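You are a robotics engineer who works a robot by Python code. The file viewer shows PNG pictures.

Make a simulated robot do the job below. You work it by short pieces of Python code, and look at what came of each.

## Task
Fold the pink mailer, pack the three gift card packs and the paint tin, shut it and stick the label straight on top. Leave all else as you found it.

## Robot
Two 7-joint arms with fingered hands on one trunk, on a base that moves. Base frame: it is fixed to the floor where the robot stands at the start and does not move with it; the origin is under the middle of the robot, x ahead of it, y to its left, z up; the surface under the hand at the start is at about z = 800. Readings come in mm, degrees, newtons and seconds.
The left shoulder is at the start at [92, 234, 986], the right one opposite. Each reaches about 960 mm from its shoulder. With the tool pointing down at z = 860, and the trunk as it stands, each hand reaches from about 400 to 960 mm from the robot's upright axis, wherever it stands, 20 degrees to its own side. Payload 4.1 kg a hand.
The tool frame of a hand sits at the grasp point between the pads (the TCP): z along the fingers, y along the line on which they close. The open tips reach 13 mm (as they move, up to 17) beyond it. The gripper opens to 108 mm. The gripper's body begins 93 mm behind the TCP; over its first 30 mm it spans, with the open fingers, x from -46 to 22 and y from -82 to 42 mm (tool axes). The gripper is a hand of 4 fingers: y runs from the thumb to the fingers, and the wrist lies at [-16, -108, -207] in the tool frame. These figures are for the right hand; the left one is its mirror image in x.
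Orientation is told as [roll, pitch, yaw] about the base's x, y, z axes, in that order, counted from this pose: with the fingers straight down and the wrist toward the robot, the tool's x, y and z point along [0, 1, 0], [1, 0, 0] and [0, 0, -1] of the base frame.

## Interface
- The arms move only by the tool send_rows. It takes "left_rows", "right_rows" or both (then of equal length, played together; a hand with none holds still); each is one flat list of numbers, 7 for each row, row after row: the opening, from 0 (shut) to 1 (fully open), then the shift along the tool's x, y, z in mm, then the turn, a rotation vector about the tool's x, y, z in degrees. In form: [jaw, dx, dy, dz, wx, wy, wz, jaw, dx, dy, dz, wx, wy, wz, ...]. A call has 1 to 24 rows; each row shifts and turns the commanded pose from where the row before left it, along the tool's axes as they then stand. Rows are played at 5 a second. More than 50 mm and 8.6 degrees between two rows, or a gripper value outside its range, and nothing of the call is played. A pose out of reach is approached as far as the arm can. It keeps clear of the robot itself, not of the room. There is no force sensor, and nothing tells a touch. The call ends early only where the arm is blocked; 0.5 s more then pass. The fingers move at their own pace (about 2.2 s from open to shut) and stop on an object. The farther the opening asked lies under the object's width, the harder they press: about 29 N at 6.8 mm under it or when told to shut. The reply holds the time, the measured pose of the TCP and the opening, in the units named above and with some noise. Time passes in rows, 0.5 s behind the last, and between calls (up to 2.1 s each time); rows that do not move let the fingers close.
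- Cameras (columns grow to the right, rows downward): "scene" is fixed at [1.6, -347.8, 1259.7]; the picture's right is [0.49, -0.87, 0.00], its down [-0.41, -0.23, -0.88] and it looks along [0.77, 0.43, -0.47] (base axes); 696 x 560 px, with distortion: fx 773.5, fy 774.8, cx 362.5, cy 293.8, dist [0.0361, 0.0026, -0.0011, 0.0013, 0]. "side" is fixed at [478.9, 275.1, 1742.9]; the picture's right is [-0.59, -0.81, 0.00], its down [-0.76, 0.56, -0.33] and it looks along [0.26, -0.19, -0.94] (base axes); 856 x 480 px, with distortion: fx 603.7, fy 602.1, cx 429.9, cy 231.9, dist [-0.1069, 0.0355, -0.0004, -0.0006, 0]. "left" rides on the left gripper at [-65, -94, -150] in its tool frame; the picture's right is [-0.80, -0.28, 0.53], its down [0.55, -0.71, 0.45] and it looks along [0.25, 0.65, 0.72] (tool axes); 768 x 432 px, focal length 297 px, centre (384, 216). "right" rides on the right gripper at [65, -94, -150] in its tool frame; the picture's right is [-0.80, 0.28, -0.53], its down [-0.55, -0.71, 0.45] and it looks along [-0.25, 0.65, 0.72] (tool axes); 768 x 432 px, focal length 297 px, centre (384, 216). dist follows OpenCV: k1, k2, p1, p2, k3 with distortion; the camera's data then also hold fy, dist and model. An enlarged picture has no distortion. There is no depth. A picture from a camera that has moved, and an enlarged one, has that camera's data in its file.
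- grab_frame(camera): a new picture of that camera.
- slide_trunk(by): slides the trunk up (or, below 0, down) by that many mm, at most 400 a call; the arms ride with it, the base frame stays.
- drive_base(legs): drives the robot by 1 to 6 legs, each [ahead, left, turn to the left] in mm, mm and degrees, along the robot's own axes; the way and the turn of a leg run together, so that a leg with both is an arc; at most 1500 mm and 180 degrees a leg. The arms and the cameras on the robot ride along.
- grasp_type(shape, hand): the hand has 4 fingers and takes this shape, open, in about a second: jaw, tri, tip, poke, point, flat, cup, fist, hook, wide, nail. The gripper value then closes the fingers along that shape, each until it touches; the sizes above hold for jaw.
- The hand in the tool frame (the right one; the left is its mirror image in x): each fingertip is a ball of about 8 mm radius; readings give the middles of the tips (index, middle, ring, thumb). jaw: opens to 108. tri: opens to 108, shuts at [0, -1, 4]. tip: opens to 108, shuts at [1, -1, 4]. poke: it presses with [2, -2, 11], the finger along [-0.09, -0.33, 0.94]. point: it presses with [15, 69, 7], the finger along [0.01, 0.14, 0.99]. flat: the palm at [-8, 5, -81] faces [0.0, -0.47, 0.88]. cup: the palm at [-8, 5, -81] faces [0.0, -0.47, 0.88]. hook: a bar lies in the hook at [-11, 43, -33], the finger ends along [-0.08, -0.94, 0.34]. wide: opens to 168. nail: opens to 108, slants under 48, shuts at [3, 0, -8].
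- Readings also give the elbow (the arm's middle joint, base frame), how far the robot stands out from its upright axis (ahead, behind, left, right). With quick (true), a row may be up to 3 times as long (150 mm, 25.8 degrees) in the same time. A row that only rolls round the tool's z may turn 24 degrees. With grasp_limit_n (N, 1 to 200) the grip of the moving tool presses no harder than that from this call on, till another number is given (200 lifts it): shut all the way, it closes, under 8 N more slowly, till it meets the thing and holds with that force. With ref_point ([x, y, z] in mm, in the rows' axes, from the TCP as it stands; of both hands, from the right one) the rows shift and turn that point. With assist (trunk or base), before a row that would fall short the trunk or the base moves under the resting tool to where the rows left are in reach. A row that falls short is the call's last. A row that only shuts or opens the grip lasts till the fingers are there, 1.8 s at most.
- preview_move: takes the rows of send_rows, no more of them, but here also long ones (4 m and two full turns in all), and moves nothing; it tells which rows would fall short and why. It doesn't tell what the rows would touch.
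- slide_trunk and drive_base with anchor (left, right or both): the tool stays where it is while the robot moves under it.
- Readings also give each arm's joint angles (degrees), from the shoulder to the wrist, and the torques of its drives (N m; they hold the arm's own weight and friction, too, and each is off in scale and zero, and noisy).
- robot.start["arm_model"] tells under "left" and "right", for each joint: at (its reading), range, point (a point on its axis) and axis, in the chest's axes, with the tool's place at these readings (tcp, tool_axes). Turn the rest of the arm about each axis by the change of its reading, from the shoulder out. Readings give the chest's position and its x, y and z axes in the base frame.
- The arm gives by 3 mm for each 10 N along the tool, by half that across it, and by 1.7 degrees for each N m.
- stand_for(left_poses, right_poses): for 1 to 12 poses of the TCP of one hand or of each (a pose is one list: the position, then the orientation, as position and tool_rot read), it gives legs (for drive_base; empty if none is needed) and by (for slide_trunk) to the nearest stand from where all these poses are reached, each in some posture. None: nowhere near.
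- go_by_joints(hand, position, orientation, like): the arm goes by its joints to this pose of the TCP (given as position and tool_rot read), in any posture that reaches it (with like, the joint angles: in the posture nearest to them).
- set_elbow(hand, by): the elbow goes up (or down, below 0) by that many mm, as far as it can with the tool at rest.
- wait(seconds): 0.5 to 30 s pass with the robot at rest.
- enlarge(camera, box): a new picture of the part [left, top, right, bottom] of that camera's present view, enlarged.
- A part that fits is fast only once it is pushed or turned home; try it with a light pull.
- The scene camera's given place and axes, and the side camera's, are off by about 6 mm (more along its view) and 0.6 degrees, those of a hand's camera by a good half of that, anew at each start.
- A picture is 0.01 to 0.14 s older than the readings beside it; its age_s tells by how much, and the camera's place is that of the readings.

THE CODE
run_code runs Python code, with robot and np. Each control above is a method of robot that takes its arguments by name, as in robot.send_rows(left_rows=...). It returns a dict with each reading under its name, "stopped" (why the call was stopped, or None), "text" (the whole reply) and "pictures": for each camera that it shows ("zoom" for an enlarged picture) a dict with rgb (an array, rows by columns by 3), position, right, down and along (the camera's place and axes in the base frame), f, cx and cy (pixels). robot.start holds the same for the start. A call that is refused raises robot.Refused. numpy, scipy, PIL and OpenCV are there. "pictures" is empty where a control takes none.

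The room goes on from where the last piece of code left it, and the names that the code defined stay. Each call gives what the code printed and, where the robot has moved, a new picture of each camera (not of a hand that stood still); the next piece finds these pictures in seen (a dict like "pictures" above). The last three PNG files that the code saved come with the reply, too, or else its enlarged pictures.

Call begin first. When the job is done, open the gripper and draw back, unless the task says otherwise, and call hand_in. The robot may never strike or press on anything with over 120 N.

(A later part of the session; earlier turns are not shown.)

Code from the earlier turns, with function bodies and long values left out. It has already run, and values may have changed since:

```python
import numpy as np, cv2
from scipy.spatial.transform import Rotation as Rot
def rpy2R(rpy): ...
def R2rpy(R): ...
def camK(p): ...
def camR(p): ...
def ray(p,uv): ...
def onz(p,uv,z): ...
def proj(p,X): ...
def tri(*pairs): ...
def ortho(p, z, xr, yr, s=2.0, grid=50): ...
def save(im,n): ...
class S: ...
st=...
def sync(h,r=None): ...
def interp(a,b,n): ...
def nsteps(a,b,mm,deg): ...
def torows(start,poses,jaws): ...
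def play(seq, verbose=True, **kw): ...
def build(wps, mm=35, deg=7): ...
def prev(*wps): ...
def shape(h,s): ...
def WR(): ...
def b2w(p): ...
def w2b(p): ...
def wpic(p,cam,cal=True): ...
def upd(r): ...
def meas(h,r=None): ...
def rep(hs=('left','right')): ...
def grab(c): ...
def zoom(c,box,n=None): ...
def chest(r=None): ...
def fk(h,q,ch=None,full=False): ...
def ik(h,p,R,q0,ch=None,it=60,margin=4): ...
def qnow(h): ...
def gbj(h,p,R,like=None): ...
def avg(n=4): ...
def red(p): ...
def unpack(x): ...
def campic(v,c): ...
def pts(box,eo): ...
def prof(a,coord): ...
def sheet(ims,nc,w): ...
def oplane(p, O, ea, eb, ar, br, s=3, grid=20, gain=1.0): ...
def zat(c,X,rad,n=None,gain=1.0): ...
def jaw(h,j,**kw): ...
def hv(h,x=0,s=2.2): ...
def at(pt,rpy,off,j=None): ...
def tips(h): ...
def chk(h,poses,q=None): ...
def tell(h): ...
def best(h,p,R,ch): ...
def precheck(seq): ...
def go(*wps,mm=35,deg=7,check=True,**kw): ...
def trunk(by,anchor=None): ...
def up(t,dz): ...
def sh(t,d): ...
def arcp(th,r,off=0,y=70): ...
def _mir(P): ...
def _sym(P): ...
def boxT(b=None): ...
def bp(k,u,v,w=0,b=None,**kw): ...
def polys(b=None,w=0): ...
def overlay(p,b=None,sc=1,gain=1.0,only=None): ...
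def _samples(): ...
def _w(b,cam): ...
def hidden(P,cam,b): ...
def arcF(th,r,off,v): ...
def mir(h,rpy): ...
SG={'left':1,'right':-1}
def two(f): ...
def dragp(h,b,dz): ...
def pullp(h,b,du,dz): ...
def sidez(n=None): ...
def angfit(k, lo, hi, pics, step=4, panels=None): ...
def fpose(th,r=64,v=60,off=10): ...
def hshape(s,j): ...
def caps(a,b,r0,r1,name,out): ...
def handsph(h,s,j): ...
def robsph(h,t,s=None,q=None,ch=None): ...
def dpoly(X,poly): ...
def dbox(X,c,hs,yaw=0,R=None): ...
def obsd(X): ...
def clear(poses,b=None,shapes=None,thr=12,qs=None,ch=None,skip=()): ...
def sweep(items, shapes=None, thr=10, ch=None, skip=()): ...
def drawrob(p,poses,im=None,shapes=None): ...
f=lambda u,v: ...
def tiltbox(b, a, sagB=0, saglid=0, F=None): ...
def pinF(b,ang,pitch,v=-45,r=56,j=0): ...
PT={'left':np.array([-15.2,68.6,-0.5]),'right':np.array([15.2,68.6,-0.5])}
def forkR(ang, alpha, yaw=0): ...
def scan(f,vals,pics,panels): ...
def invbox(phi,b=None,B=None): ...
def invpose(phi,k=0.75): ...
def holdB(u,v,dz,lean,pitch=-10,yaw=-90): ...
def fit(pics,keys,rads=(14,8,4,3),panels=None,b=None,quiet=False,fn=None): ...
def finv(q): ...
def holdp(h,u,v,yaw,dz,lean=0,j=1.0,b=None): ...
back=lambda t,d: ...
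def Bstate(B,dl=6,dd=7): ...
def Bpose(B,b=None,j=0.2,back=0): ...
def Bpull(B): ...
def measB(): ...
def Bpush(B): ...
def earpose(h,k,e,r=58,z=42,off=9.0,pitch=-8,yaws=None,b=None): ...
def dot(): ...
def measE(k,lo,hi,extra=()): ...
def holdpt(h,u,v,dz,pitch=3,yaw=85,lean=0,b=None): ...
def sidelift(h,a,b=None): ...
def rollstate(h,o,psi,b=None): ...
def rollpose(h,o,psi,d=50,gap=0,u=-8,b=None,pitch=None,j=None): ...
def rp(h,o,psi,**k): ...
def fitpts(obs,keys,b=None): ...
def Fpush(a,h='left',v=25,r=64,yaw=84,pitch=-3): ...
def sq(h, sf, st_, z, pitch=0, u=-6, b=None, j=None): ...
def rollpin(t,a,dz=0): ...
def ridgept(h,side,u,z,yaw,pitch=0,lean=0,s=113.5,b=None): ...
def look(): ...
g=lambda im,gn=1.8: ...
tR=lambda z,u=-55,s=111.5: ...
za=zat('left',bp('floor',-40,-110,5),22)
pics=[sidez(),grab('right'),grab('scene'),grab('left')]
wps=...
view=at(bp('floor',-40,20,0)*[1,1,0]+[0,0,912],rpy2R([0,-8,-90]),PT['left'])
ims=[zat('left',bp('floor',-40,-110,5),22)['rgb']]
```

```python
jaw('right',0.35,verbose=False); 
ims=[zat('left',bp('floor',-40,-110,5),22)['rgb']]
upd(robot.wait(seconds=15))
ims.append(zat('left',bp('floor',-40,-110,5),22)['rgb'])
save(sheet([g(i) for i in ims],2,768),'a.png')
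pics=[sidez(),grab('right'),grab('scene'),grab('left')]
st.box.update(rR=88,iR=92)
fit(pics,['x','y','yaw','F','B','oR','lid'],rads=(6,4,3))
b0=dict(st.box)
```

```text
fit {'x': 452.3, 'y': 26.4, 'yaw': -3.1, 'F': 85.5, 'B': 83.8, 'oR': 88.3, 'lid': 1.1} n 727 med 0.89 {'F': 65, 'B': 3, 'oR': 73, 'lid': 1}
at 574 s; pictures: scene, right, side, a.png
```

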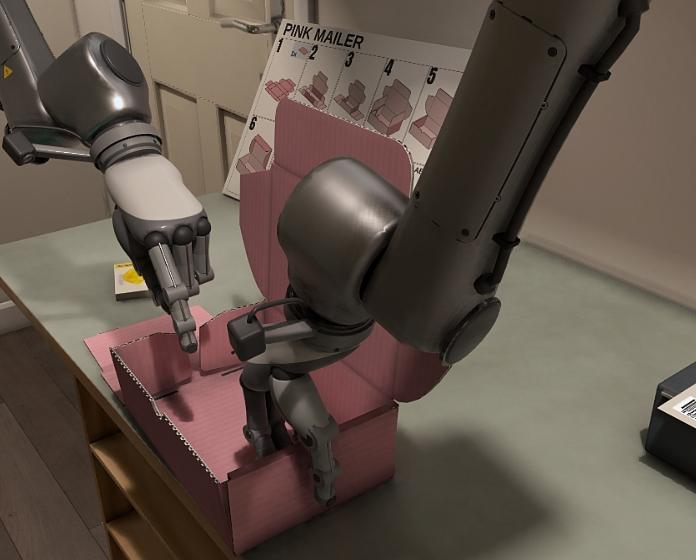

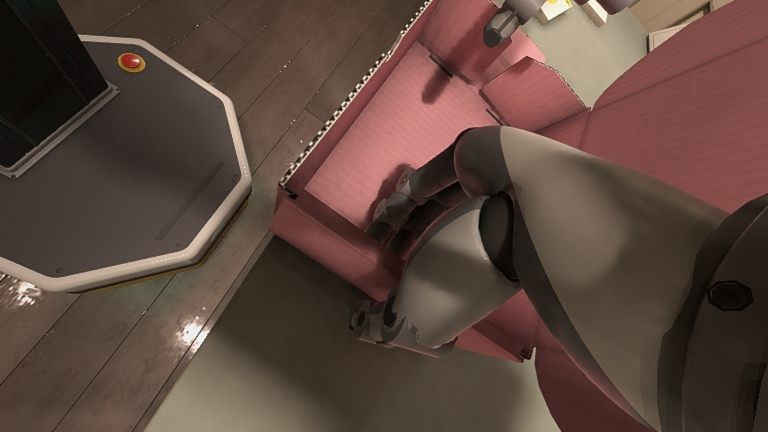

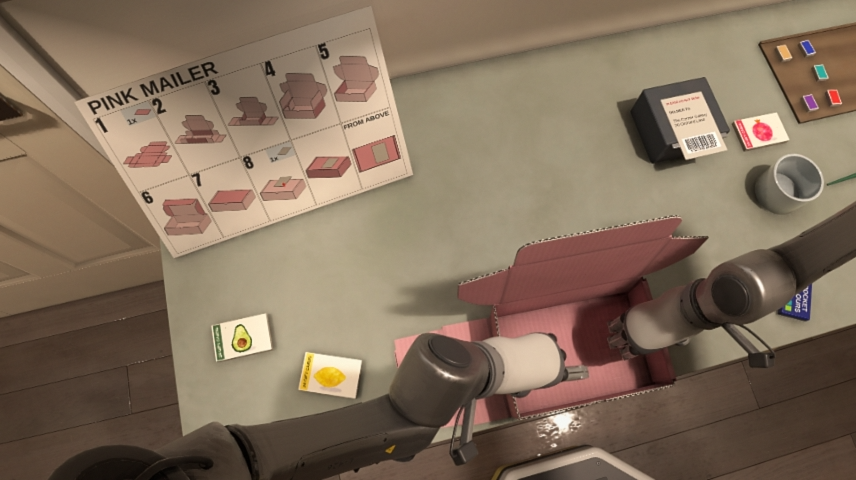

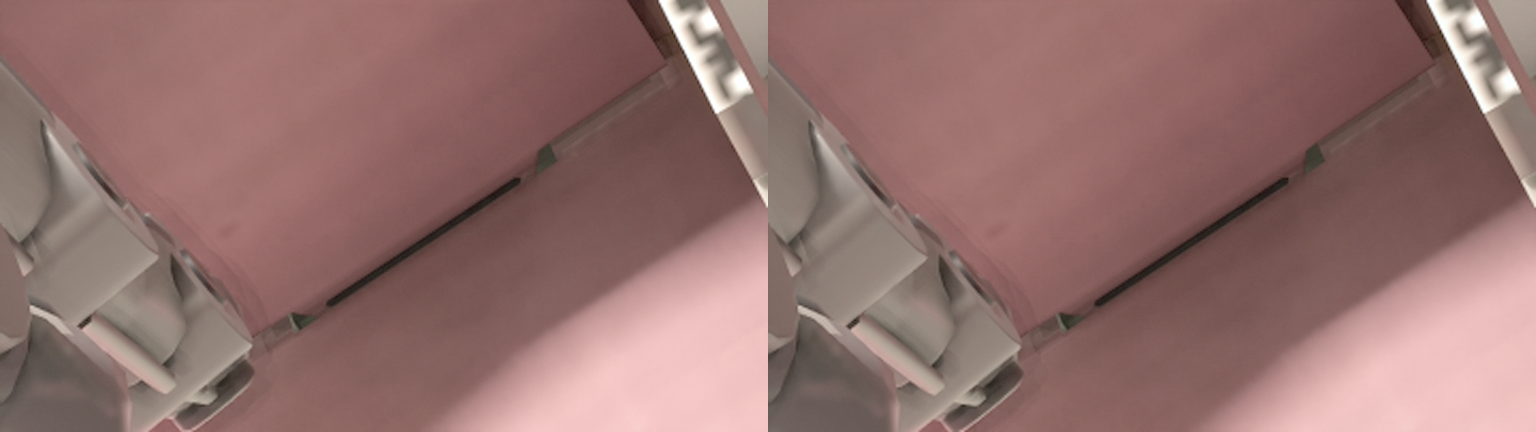

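```python
st.box.update(rR=88,iR=92); b0=dict(st.box)
def inpt(h,u,v,z=11.5,yaw=88,pitch=3,lean=6,b=None):
    b=b or b0
    R=Rot.from_euler('y',lean,degrees=True).as_matrix()@rpy2R([0,pitch,b['yaw']-SG[h]*yaw])
    return at(bp('floor',u,v,z,b=b),R,PT[h])
R_=st.cmd['right']+(0.0,)
for v in (10,20,25):
  for yaw in (88,100):
    print(v,yaw,end=' '); sweep([('a',{'left':inpt('left',-67.6,v,yaw=yaw),'right':R_},b0)],thr=8,skip=('oR','rR','iR','eFR','eBR','floor','table'))
```

```text
10 88 l:indextip/F 1@a; l:index2/F 3@a; l:thumb1/eFL 6@a; l:index1/F 7@a
10 100 l:indextip/F 1@a; l:index2/F 4@a
20 88 l:thumb1/eFL -4@a; l:thumb2/eFL -1@a; l:indextip/F 1@a; l:index2/F 3@a; l:index1/F 7@a
20 100 l:thumb1/eFL -2@a; l:indextip/F 1@a; l:thumb2/eFL 2@a; l:index2/F 4@a
25 88 l:thumb1/eFL -8@a; l:thumb2/eFL -6@a; l:indextip/F 1@a; l:index2/F 3@a; l:ringtip/eFL 7@a; l:index1/F 7@a; l:middletip/eFL 7@a
25 100 l:thumb1/eFL -6@a; l:thumb2/eFL -3@a; l:indextip/F 1@a; l:index2/F 4@a
at 574 s; pictures: none, as the robot has not moved
```

```python
def rotbox(b,piv,a,d=(0,0)):
    Q=Rot.from_euler('z',a,degrees=True).as_matrix(); c=Q@(np.array([b['x'],b['y'],0])-[piv[0],piv[1],0])+[piv[0]+d[0],piv[1]+d[1],0]
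    return {**b,'x':c[0],'y':c[1],'yaw':b['yaw']+a}
def rotpose(t,piv,a,d=(0,0)):
    Q=Rot.from_euler('z',a,degrees=True).as_matrix(); p=np.array([piv[0],piv[1],0])
    return (Q@(t[0]-p)+p+[d[0],d[1],0],Q@t[1])+tuple(t[2:])
piv=st.cmd['right'][0]
b1=rotbox(b0,piv,6.0,(0,0)); print(b1['x'],b1['y'],b1['yaw'], bp('oL',-66,254,b=b1))
ip=lambda u,z=11.5,b=None: inpt('left',u,2,z,yaw=95,pitch=6,lean=7,b=b)
r0=st.cmd['right']
wps=[{'left':ip(-45,100)},{'left':ip(-45),'mm':25},{'left':ip(-66),'mm':8},{'left':ip(-68.3,b=b1),'right':rotpose(r0,piv,6),'n':8}]
seq=build(wps[:3])
sweep([(i,{'left':p,'right':R_},b0) for i,p in enumerate(seq['left'])],thr=8,skip=('oR','rR','iR','eFR','eBR','table'))
# centre the pinch on the wall first
c=bp('floor',0,-114.8,0,b=b0); n=boxT(b0)['floor'][0][:,1]
print('pinch off wall centre',(meas('right')[0]+meas('right')[1][:,2]*3.5-c)@n)
```

```text
440.78454838529115 27.49670670322243 2.8553069392641377 [362.2 277.9 801.8]
l:indextip/floor 3@6; l:indextip/F 3@9; l:index2/F 5@9
pinch off wall centre 1.881268704590963
at 574 s; pictures: none, as the robot has not moved
```

```python
jaw('right',0.10,grasp_limit_n=4,verbose=False)
go(*wps[:3],verbose=False)
print(st.last['right_gripper_width'])
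go(wps[3])
go({'left':ip(-55,b=b1),'mm':8},{'left':ip(-45,100,b=b1),'mm':30},verbose=False)
jaw('right',0.35,verbose=False)
st.box=dict(b1)
pics=[sidez(),grab('right'),grab('scene'),grab('left')]
fit(pics,['x','y','yaw','F','B','oR','lid'],rads=(8,6,4,3))
b0=dict(st.box); print(bp('oL',-66,254))
save(sheet([overlay(p) for p in pics],2,768),'a.png')
```

```text
11.1
left t=579.8 pos [390.3  94.4 815. ] rpy [ -6.9   5.6 -92.8] err [-0.6  0.6 -2.4] 0.2deg w 103.7 q [  86   45 -136  118    6   -5   62]
right t=579.8 pos [435.8 -85.  836.6] rpy [ 0.3 16.1 95. ] err [-0.4 -1.7 -1. ] 0.4deg w 10.1 q [ 100   34 -146  112  -18   -3   96]
fit {'x': 433.4, 'y': 26.6, 'yaw': 2.1, 'F': 90.8, 'B': 78.7, 'oR': 88.3, 'lid': 5.9} n 532 med 0.91 {'F': 67, 'B': 0, 'oR': 52, 'lid': 1}
[358.2 278.  801.8]
at 583 s; pictures: scene, right, left, side, a.png
```

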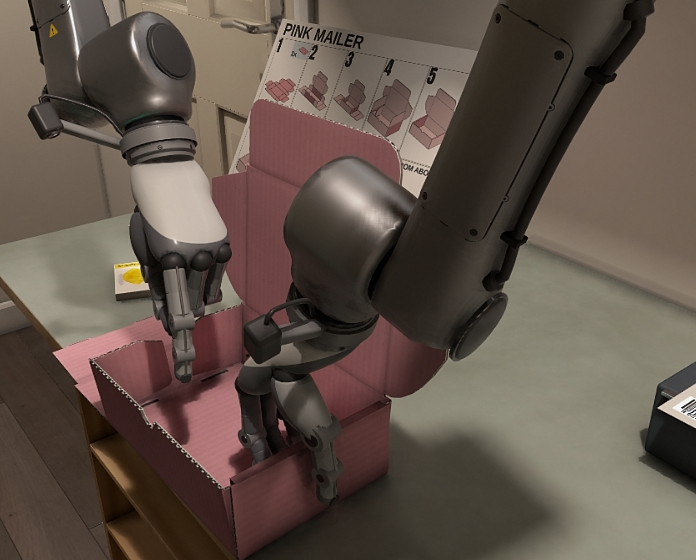

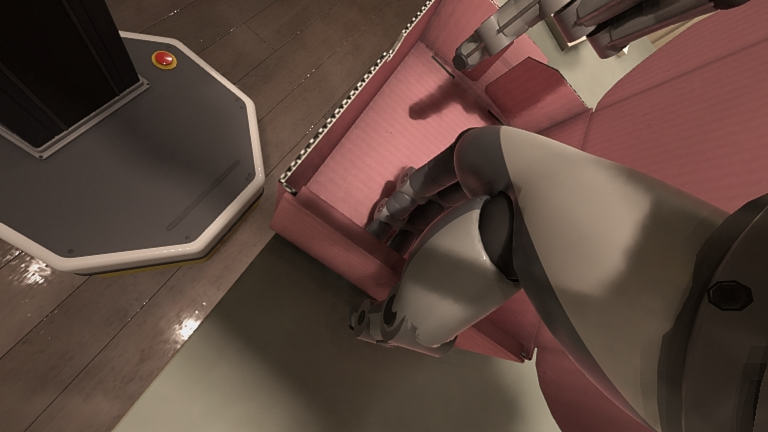

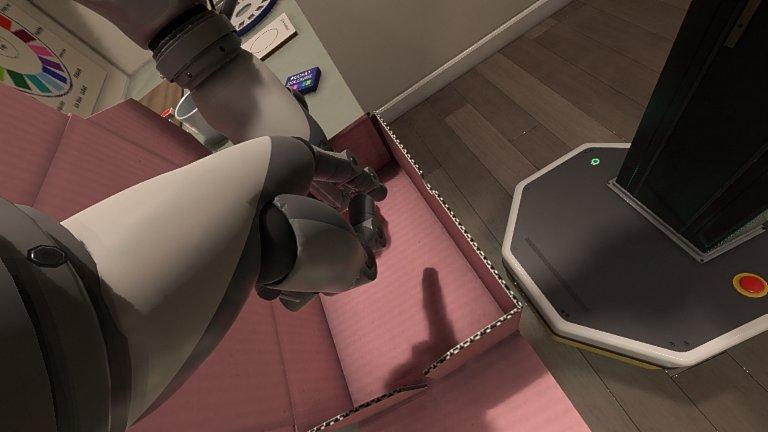

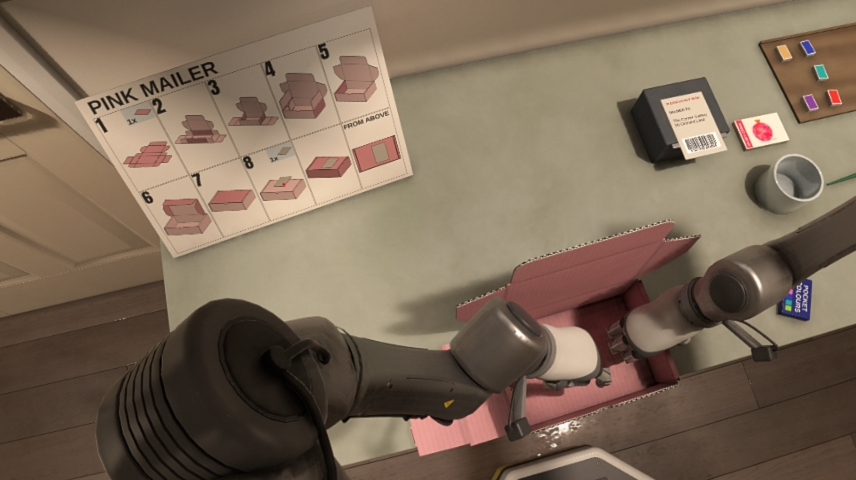

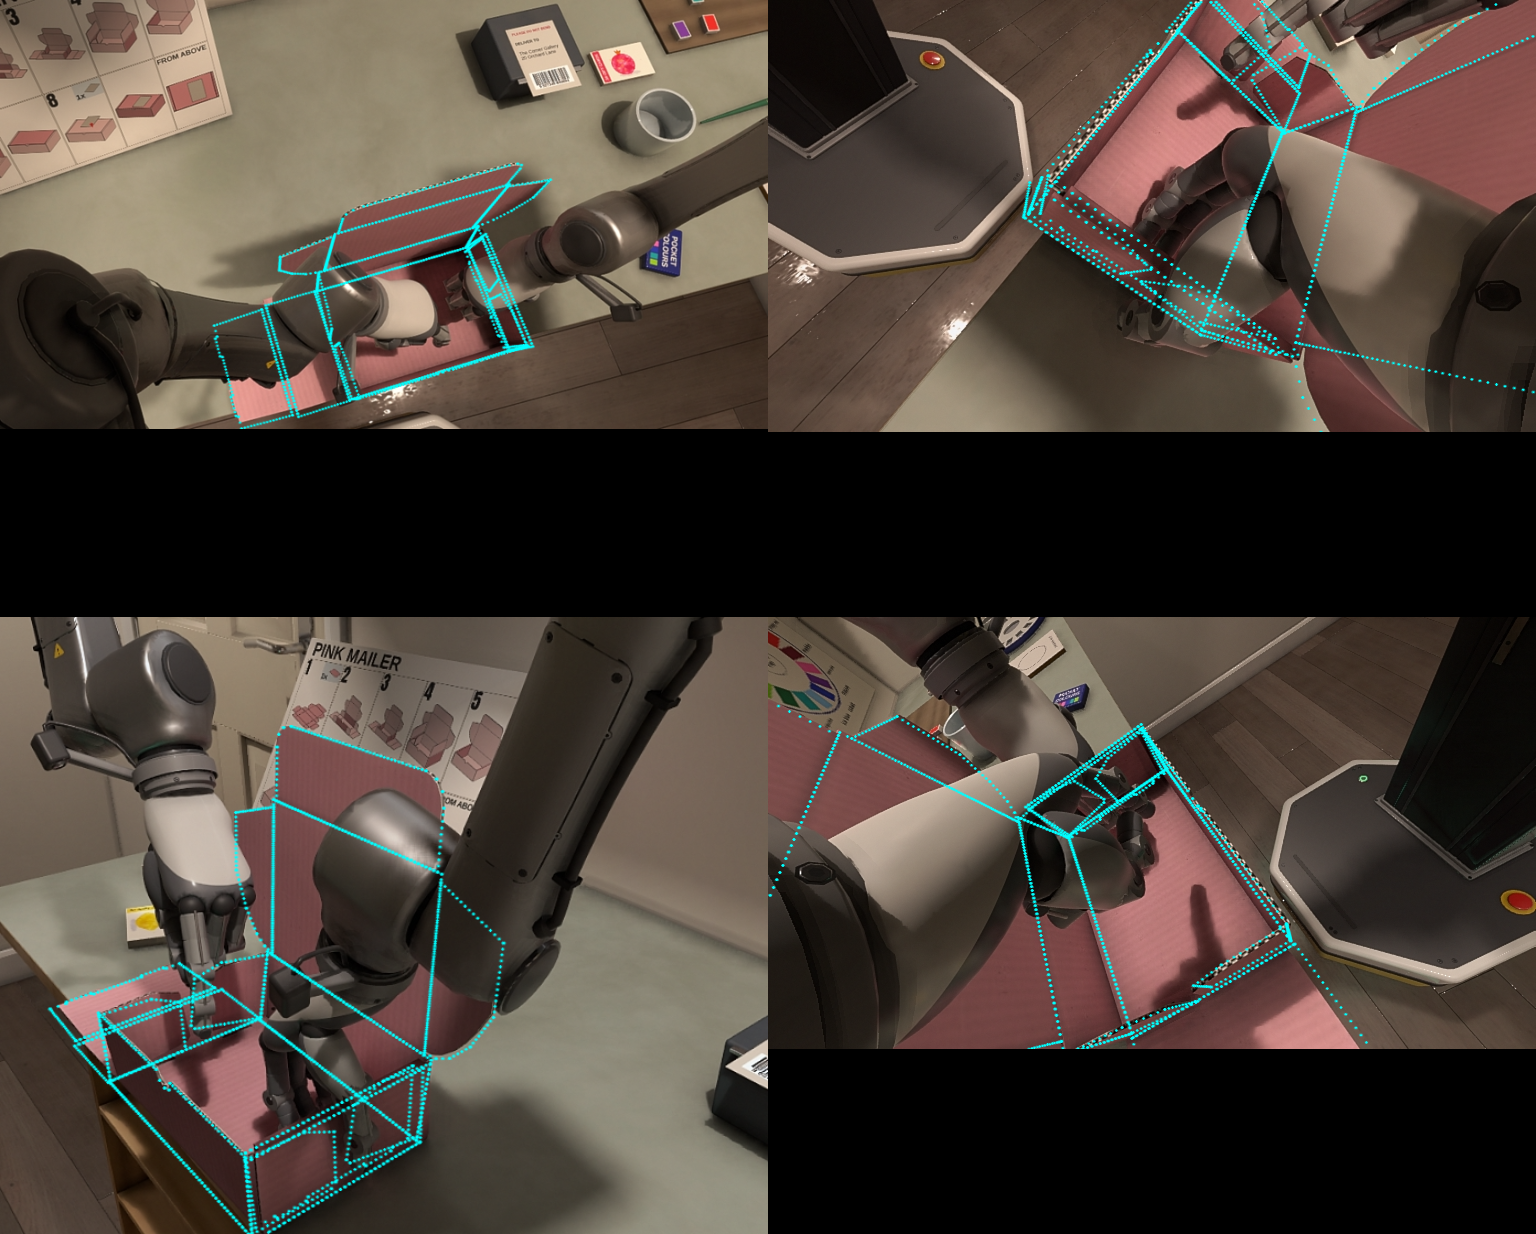

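```python
st.box=dict(b1); b0=dict(b1)
r1=up(st.cmd['right'],62)
r2=at(bp('floor',-15,-120,0)*[1,1,0]+[0,0,915],[0,5,88],[0,0,0])
l1=at([395,200,915],[0,-5,-80],PT['left'])
l2=at([380,330,900],[0,-15,-45],PT['left'])
wps=[{'right':r1,'left':l1,'mm':25},{'right':r2,'left':l2}]
seq=build(wps)
sweep([(i,{'left':p,'right':q},b0) for i,(p,q) in enumerate(zip(seq['left'],seq['right']))],thr=10)
go(*wps)
pics=[sidez(),grab('right'),grab('scene'),grab('left')]
fit(pics,['x','y','yaw'],rads=(8,6,4))
fit(pics,['x','y','yaw','F','B','oR','lid','eFL','eBL'],rads=(4,3))
b0=dict(st.box); print(bp('oL',-66,254))
save(sheet([overlay(p) for p in pics],2,768),'a.png')
```

```text
r:thumb2/rR 1@0; r:thumb2/oR 1@0; r:thumbtip/oR 1@0; r:thumbtip/rR 2@0; r:thumb2/iR 8@0; r:thumbtip/iR 9@0; r:thumbtip/eFR 9@0; r:thumb2/eFR 9@0
left t=587.1 pos [342.  387.  880.2] rpy [  0.1 -15.3 -44.9] err [-2.  -0.5 -1.6] 0.3deg w 103.7 q [-38  89 -18 130  29   3  20]
right t=587.1 pos [430.5 -95.2 913.8] rpy [ 0.   5.2 88.2] err [-1.3 -2.1 -1.2] 0.3deg w 36.1 q [ 100   51 -139  122  -19   -2   93]
fit {'x': 440.9, 'y': 27.6, 'yaw': 2.0} n 627 med 0.74 {}
fit {'x': 441.3, 'y': 27.7, 'yaw': 2.0, 'F': 85.4, 'B': 84.5, 'oR': 88.1, 'lid': 0.4, 'eFL': 96.0, 'eBL': 85.8} n 606 med 0.67 {'F': 54, 'B': 13, 'oR': 64, 'lid': 0, 'eFL': 4, 'eBL': 29}
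[366.4 279.3 801.8]
at 587 s; pictures: scene, right, left, side, a.png
```

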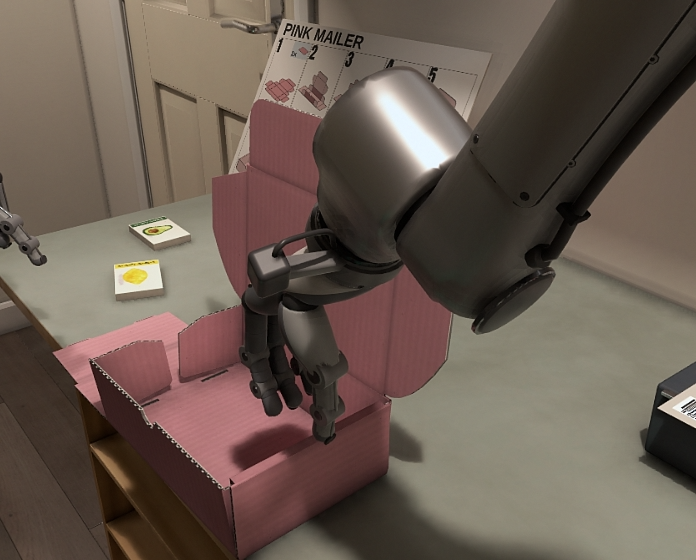

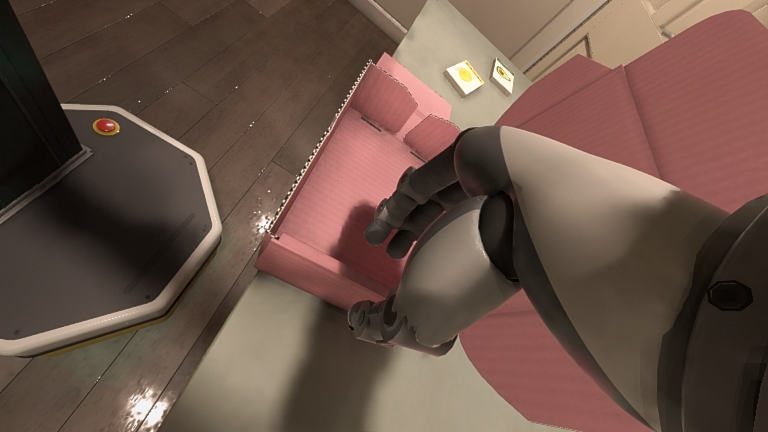

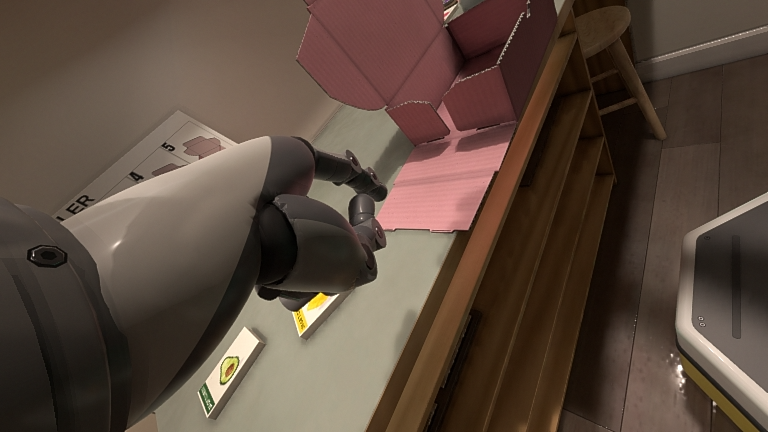

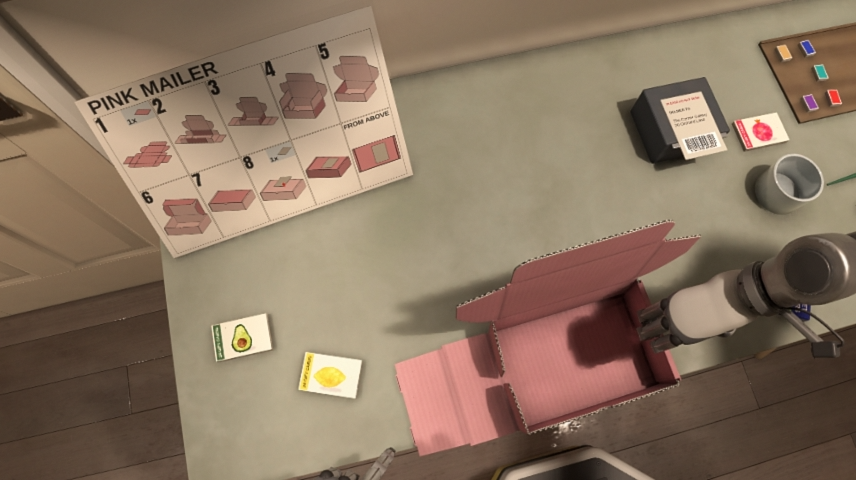

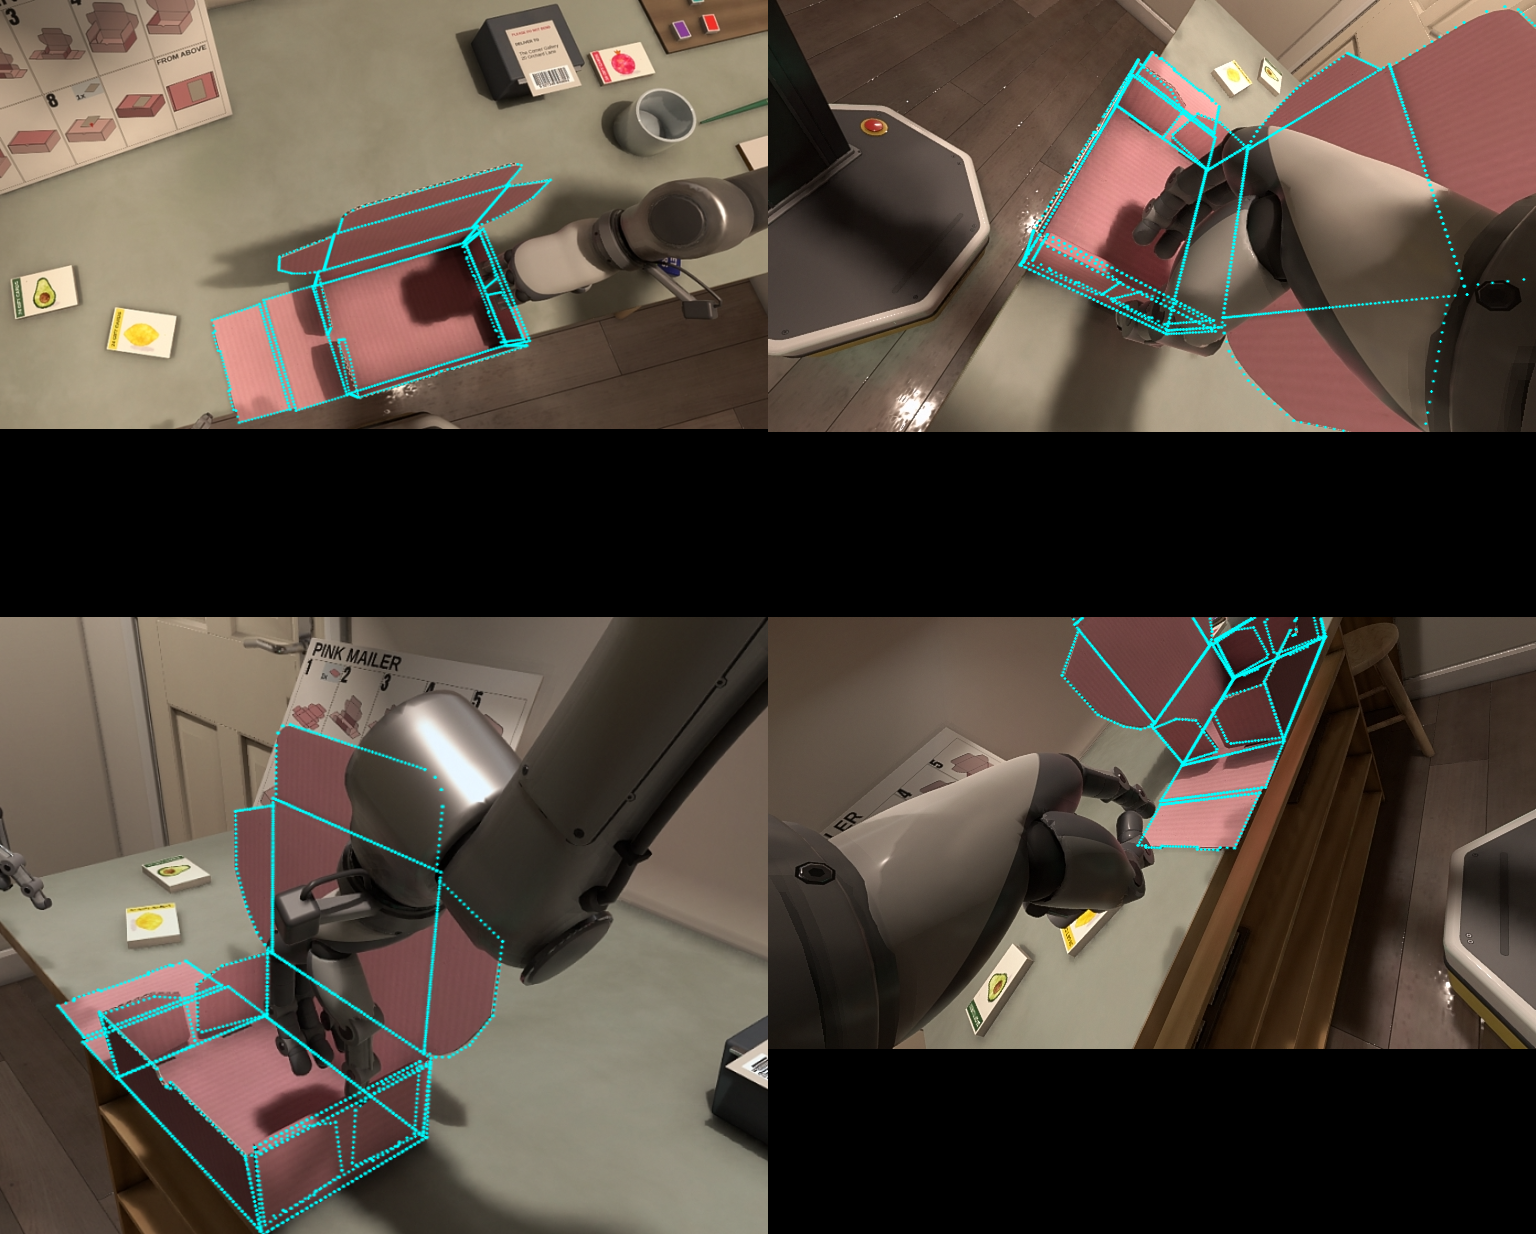

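```python
st.box['eFL']=89.5; b0=dict(st.box)
shape('right','point'); shape('left','nail'); jaw('left',0.44,verbose=False)
ipr=lambda u,z=11.5,v=28,b=None: inpt('right',u,v,z,yaw=92,pitch=3,lean=7,b=b)
wps=[{'right':ipr(-45,100)},{'right':ipr(-45),'mm':25},{'right':ipr(-65),'mm':8},{'right':ipr(-67.6-5.5),'mm':2},{'right':ipr(-55),'mm':8}]
seq=build(wps[:3])
sweep([(i,{'right':p},b0) for i,p in enumerate(seq['right'])],thr=8)
go(*wps)
st.box['x']-=6
pics=[sidez(),grab('right'),grab('scene'),grab('left')]
fit(pics,['x','y','yaw'],rads=(8,6,4))
b0=dict(st.box); print(bp('oL',-66,254))
save(ortho(zat('side',[380,250,800],110),801,(320,520),(120,380),s=4,grid=20),'a.png')
```

```text
right point [[14.8, 70.3, -1.4], [-10.8, -8.7, -54.3], [-26.5, -9.8, -63.6], [12.1, 37.0, -30.2]]
left nail [[-0.5, 61.2, 2.8], [10.2, -4.8, -51.6], [26.7, -8.3, -60.0], [7.6, -57.7, 2.8]]
r:indextip/floor 3@6; r:indextip/F 4@9; r:indextip/table 5@6; r:index2/F 6@9
right t=596.7 pos [405.1 -15.7 813.5] rpy [ 7.2  2.4 94.5] err [-0.5 -2.2 -0.1] 0.3deg w 104.2 q [  85   37 -131  108  -14    2   88]
fit {'x': 437.3, 'y': 27.8, 'yaw': 2.2} n 514 med 0.66 {}
[361.8 279.2 801.8]
at 597 s; pictures: scene, right, left, side, a.png
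```

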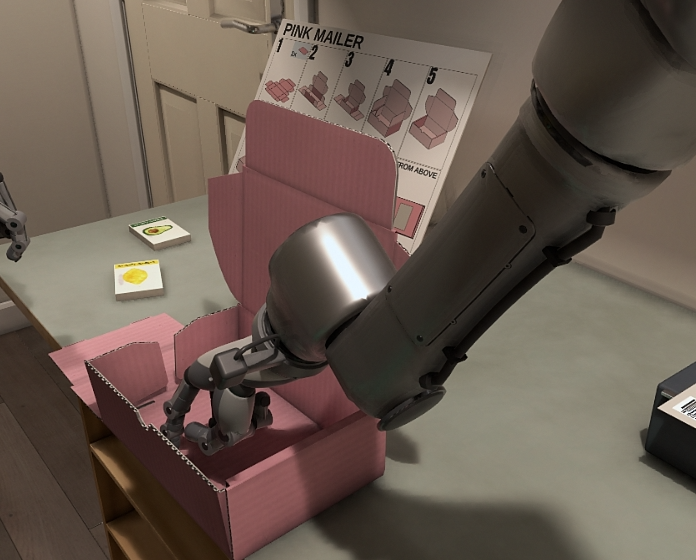

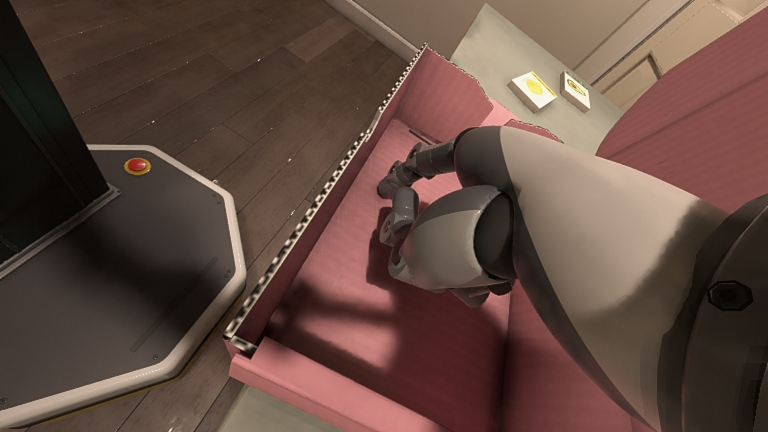

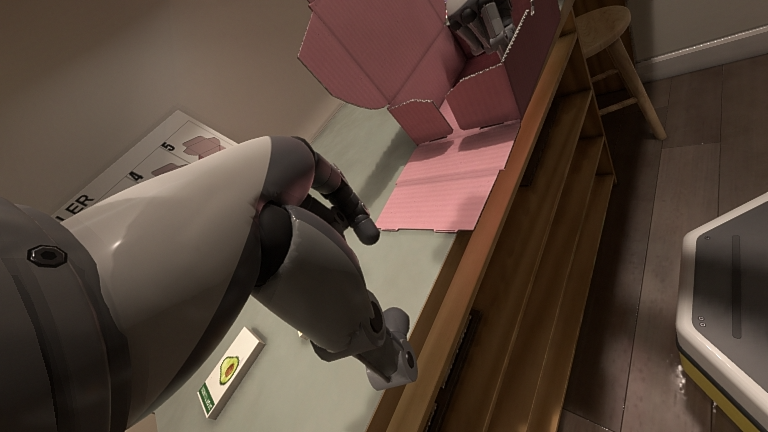

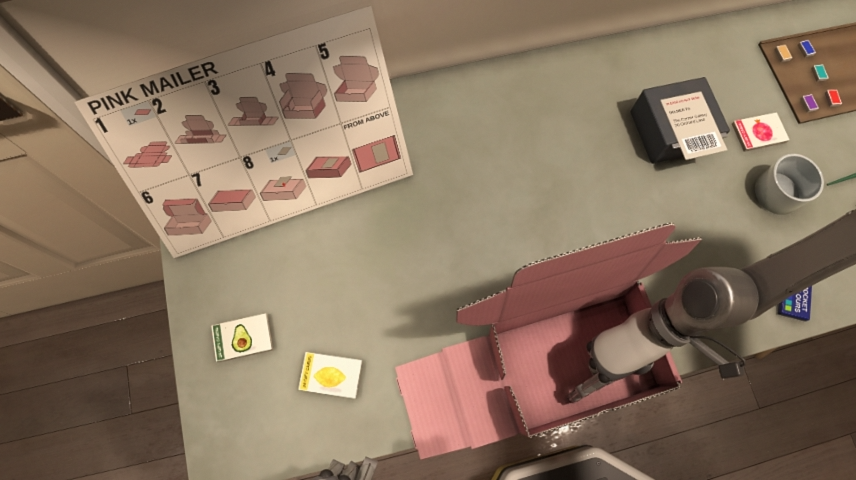

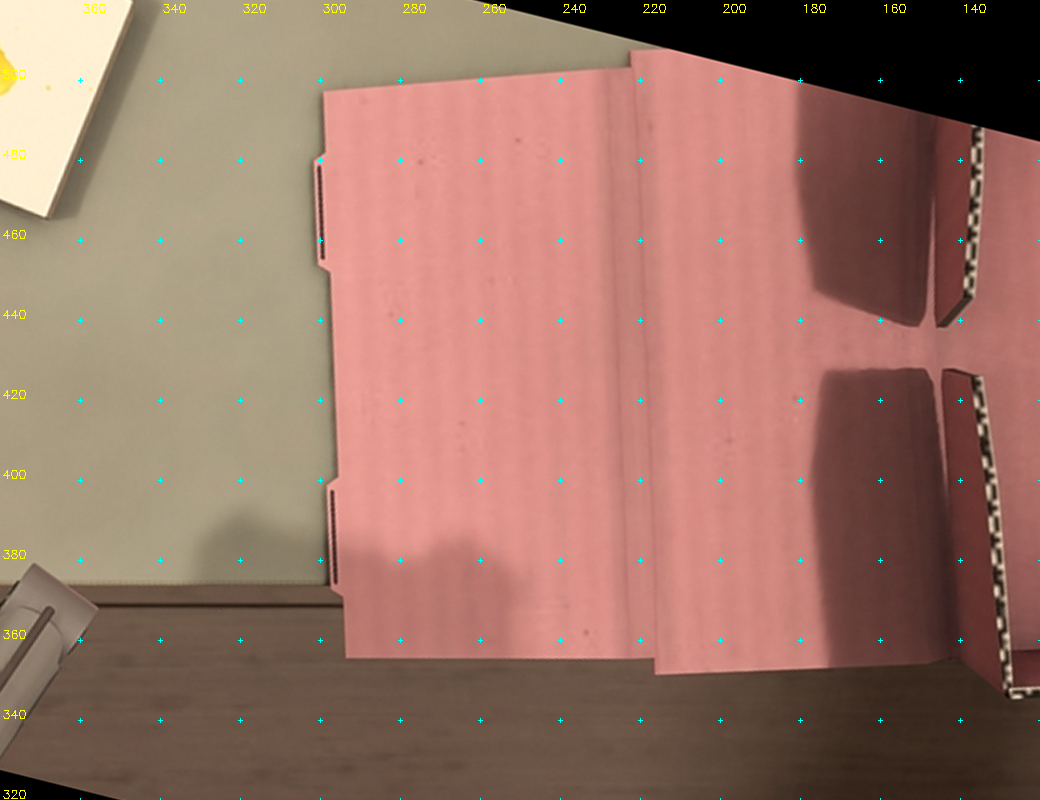

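```python
hold=lambda dz,u=-12,v=15: holdpt('right',u,v,dz,yaw=85,lean=-3,b=b0)
s0=sh(sidelift('left',0),[-28,8,0])
items=[('pre',{'left':up(s0,60),'right':hold(-1)},b0),('s0',{'left':s0,'right':hold(-1)},b0)]
for a in (0,5,12,20,30,45,60,75,88): items.append((a,{'left':sidelift('left',a),'right':hold(-1)},{**b0,'oL':a}))
sweep(items,thr=10,skip=())
chk('left',[up(s0,60),s0]+[sidelift('left',a) for a in (0,20,45,70,88)])
print(st.cmd['left'][0],R2rpy(st.cmd['left'][1]), st.last['left_fingertips'])
```

```text
r:indextip/floor -1@pre; l:thumbtip/iL 0@0; r:indextip/table 2@pre; l:thumbtip/table 3@0; l:indextip/iL 3@s0; l:thumb2/iL 3@20; l:indextip/table 6@s0
left [361.7 270.4 855.3] [  0.  -22.  -27.8] q [-31  46 -22 139  11 -30  17] e 0.0 0.0 elbow [ -98.8  501.4 1028.8] wrist [ 212.   367.7 1006.7]
left [361.7 270.4 795.3] [  0.  -22.  -27.8] q [-30  42 -25 129  10 -23  13] e 0.0 0.0 elbow [-100.8  481.6 1010.5] wrist [212.  367.7 946.7]
left [389.7 262.4 795.3] [  0.  -22.  -27.8] q [-26  41 -26 128  11 -26  14] e 0.0 0.0 elbow [-73.6 479.5 994.1] wrist [240.  359.7 946.7]
left [388.6 254.6 843.1] [  0.  -22.  -38.5] q [-21  56 -29 134  20 -24  14] e 0.0 0.0 elbow [ -29.7  548.  1049.6] wrist [259.6 378.  994.5]
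left [386.1 219.  896. ] [ -0.  -21.2 -62.8] q [  6  80 -52 139  44 -12   3] e 0.0 0.0 elbow [ 105.1  616.1 1177.5] wrist [ 320.3  382.7 1049.9]
left [382.9 168.6 929.6] [  0.  -17.2 -72.3] q [ 43  82 -90 140  19  -9  32] e 0.0 0.0 elbow [ 206.8  603.6 1240. ] wrist [ 348.2  330.3 1095.4]
left [380.6 125.8 939.3] [  0.  -14.3 -79.1] q [  61   76 -105  140   16  -12   38] e 0.0 0.0 elbow [ 274.6  573.7 1260.7] wrist [ 367.   282.1 1113.1]
[344.  387.5 881.8] [  0. -15. -45.] [[-0.7, 30.8, -8.3], [10.4, -3.8, -51.3], [26.4, -7.4, -59.9], [2.0, -31.7, -9.1]]
at 597 s; pictures: none, as the robot has not moved
```

```python
go({'right':hold(12),'left':up(s0,60)},{'right':hold(-5),'mm':5},verbose=True)
go({'left':up(s0,10),'mm':20},{'left':s0,'mm':5})
tell('left')
go({'left':sidelift('left',0),'mm':6})
tell('left')
z=zat('left',tips('left')[3],40,'a.png',1.4)
z=zat('scene',tips('left')[3],50,'b.png',1.4)
```

```text
left t=599.3 pos [360.7 271.  855.6] rpy [  0.2 -21.8 -27.7] err [-1.   0.6  0.3] 0.3deg w 47.3 q [-32  47 -22 138   9 -29  19]
right t=599.3 pos [437.8 -29.  813.1] rpy [-2.9  1.7 87.4] err [ 1.4 -2.2  4.2] 1.2deg w 0.0 q [  83   39 -131  109  -22  -10   93]
left t=600.6 pos [360.6 270.9 794.4] rpy [  0.2 -21.8 -27.7] err [-1.2  0.6 -0.9] 0.3deg w 47.3 q [-31  43 -25 129   8 -22  15]
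left err [-1.2  0.6 -0.9] tips tool [[-0.7, 30.8, -8.3], [10.4, -3.8, -51.3], [26.4, -7.4, -59.9], [2.0, -31.7, -9.1]] 
    W [[382.8, 258.4, 813.5], [345.3, 290.5, 840.7], [346.9, 307.7, 847.4], [332.4, 287.9, 791.1]]
left t=602.1 pos [388.3 260.7 794.5] rpy [  0.1 -21.8 -27.7] err [-1.5 -1.6 -0.8] 0.3deg w 47.3 q [-26  42 -26 127   8 -25  16]
left err [-1.5 -1.6 -0.8] tips tool [[-0.7, 30.8, -8.3], [10.4, -3.8, -51.3], [26.4, -7.4, -59.9], [2.0, -31.7, -9.1]] 
    W [[410.5, 248.2, 813.6], [373.1, 280.4, 840.7], [374.7, 297.6, 847.4], [360.1, 277.7, 791.2]]
at 602 s; pictures: scene, right, left, side, a.png, b.png
```

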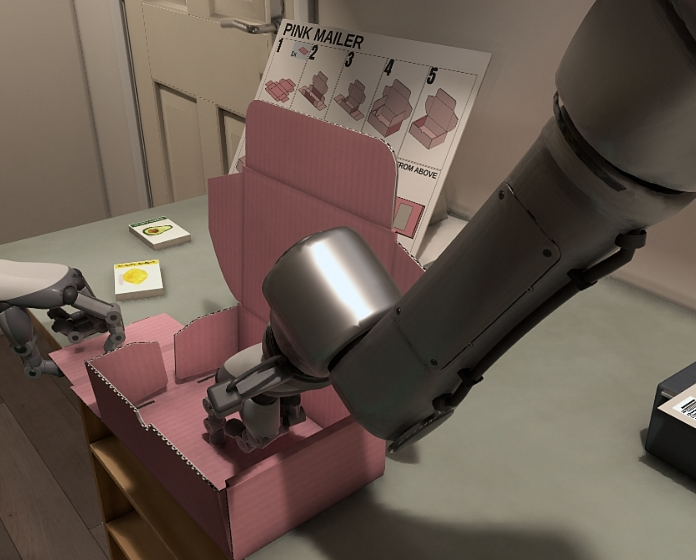

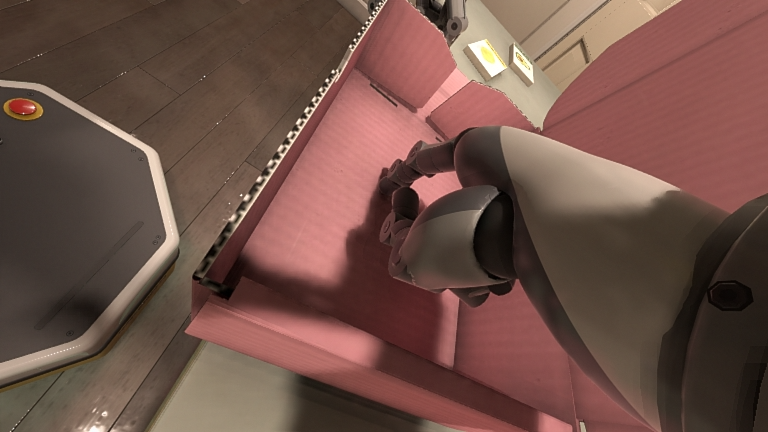

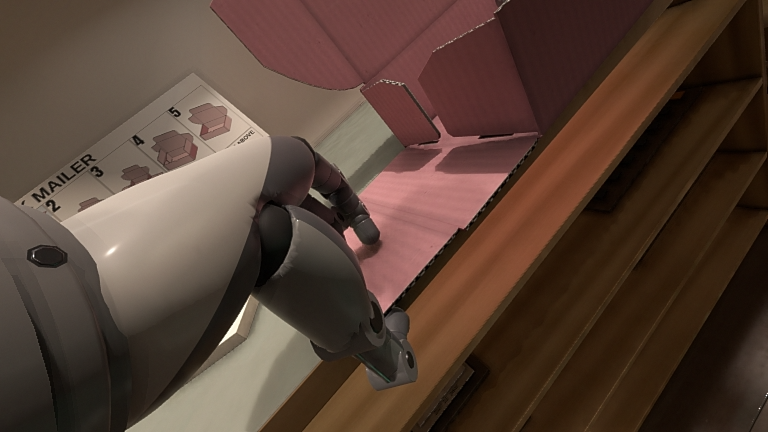

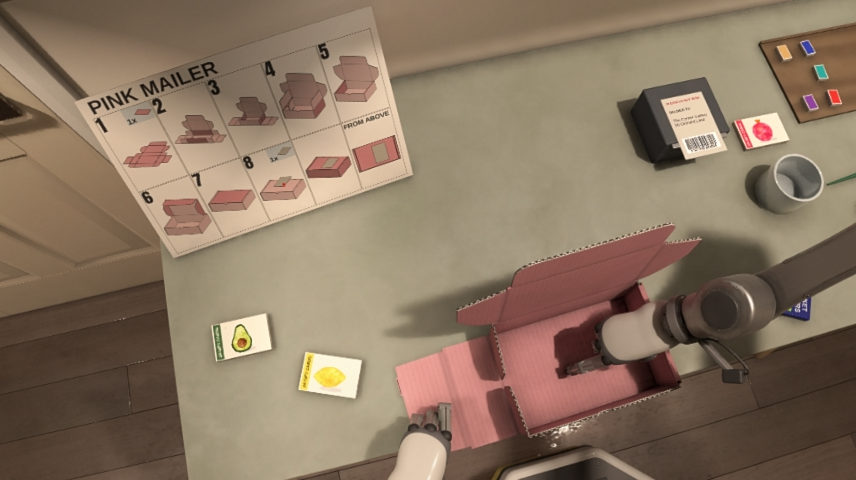

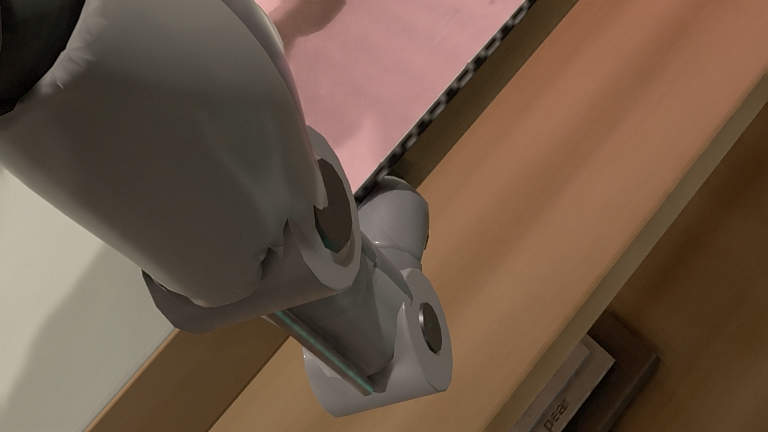

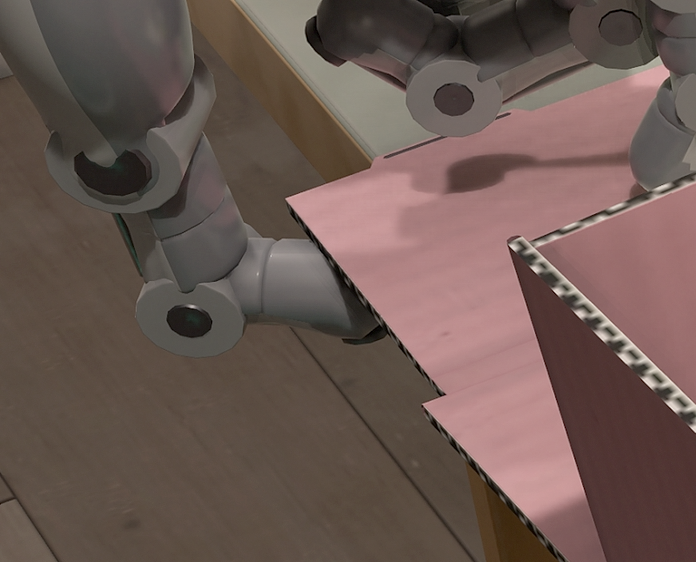

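```python
sl=lambda a: sh(sidelift('left',a),[2,0,0])
go(*[{'left':sl(a),'mm':7} for a in (0,3,6,9,12,16,20,25,30)])
z=zat('scene',tips('left')[3],60,'b.png',1.4)
```

```text
left t=606.0 pos [388.4 245.6 865. ] rpy [  0.1 -22.  -48.1] err [-1.5  2.4 -1.1] 0.2deg w 47.9 q [-14  67 -35 135  25 -17  14]
at 606 s; pictures: scene, left, side, b.png
```

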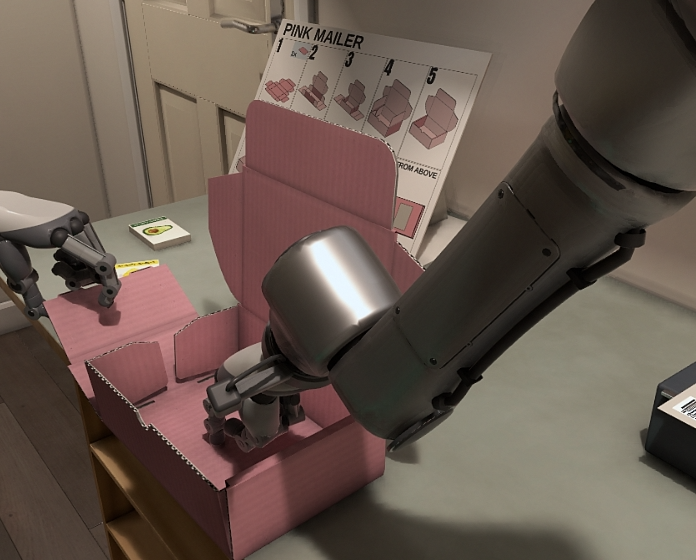

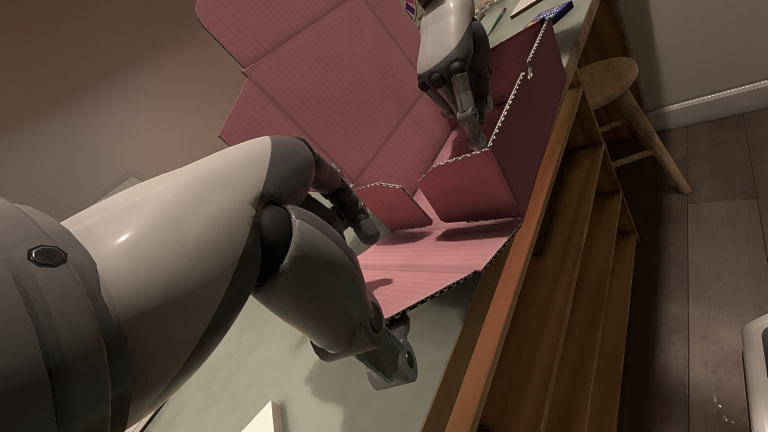

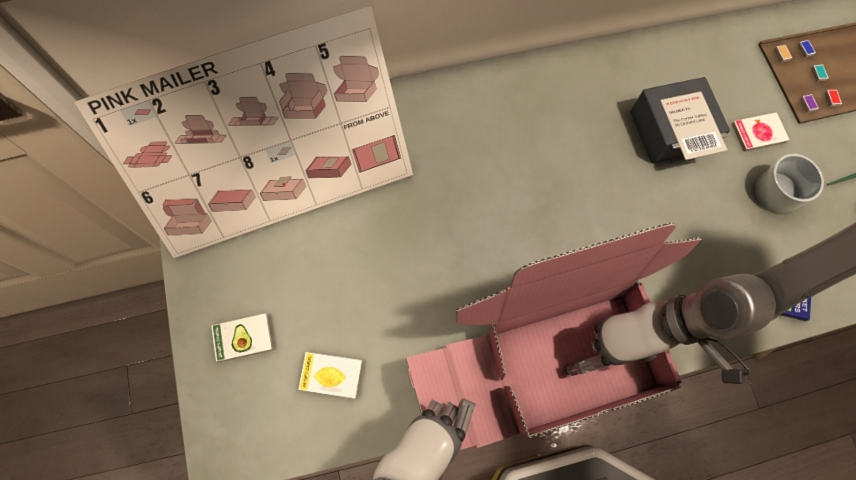

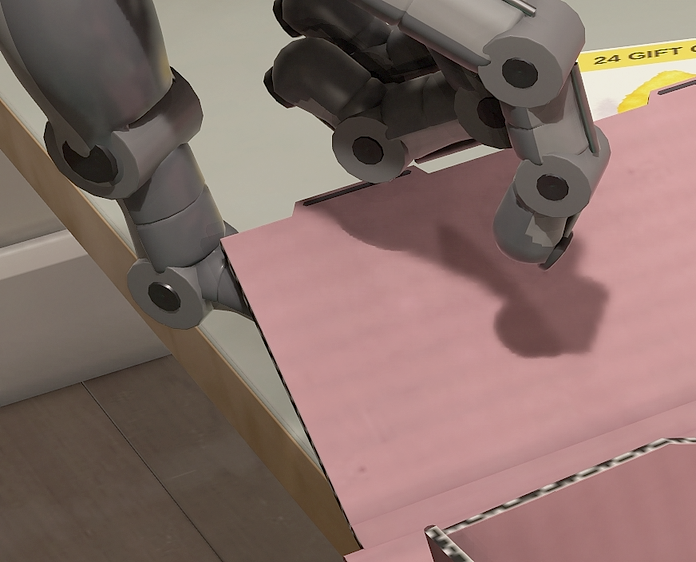

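```python
go(*[{'left':sl(a),'mm':9} for a in (35,40,45,52,60,67,75,82,88,91)])
z=zat('scene',bp('floor',0,118,70),110,'a.png',1.2)
go(*[{'left':sl(a),'mm':12} for a in (82,72,62,54,46)])
z=zat('scene',bp('floor',0,150,70),110,'b.png',1.2)
```

```text
left t=610.7 pos [382.1 118.3 940. ] rpy [  0.2 -13.7 -79.9] err [-0.4 -0.2  0.3] 0.4deg w 46.0 q [ 48  75 -86 144  40 -22  16]
left t=614.2 pos [386.5 217.2 896.1] rpy [ -0.2 -20.9 -63.1] err [-1.5 -0.  -1.6] 0.2deg w 47.5 q [ 13  83 -63 136  23  -6  23]
at 614 s; pictures: scene, left, side, a.png, b.png
```

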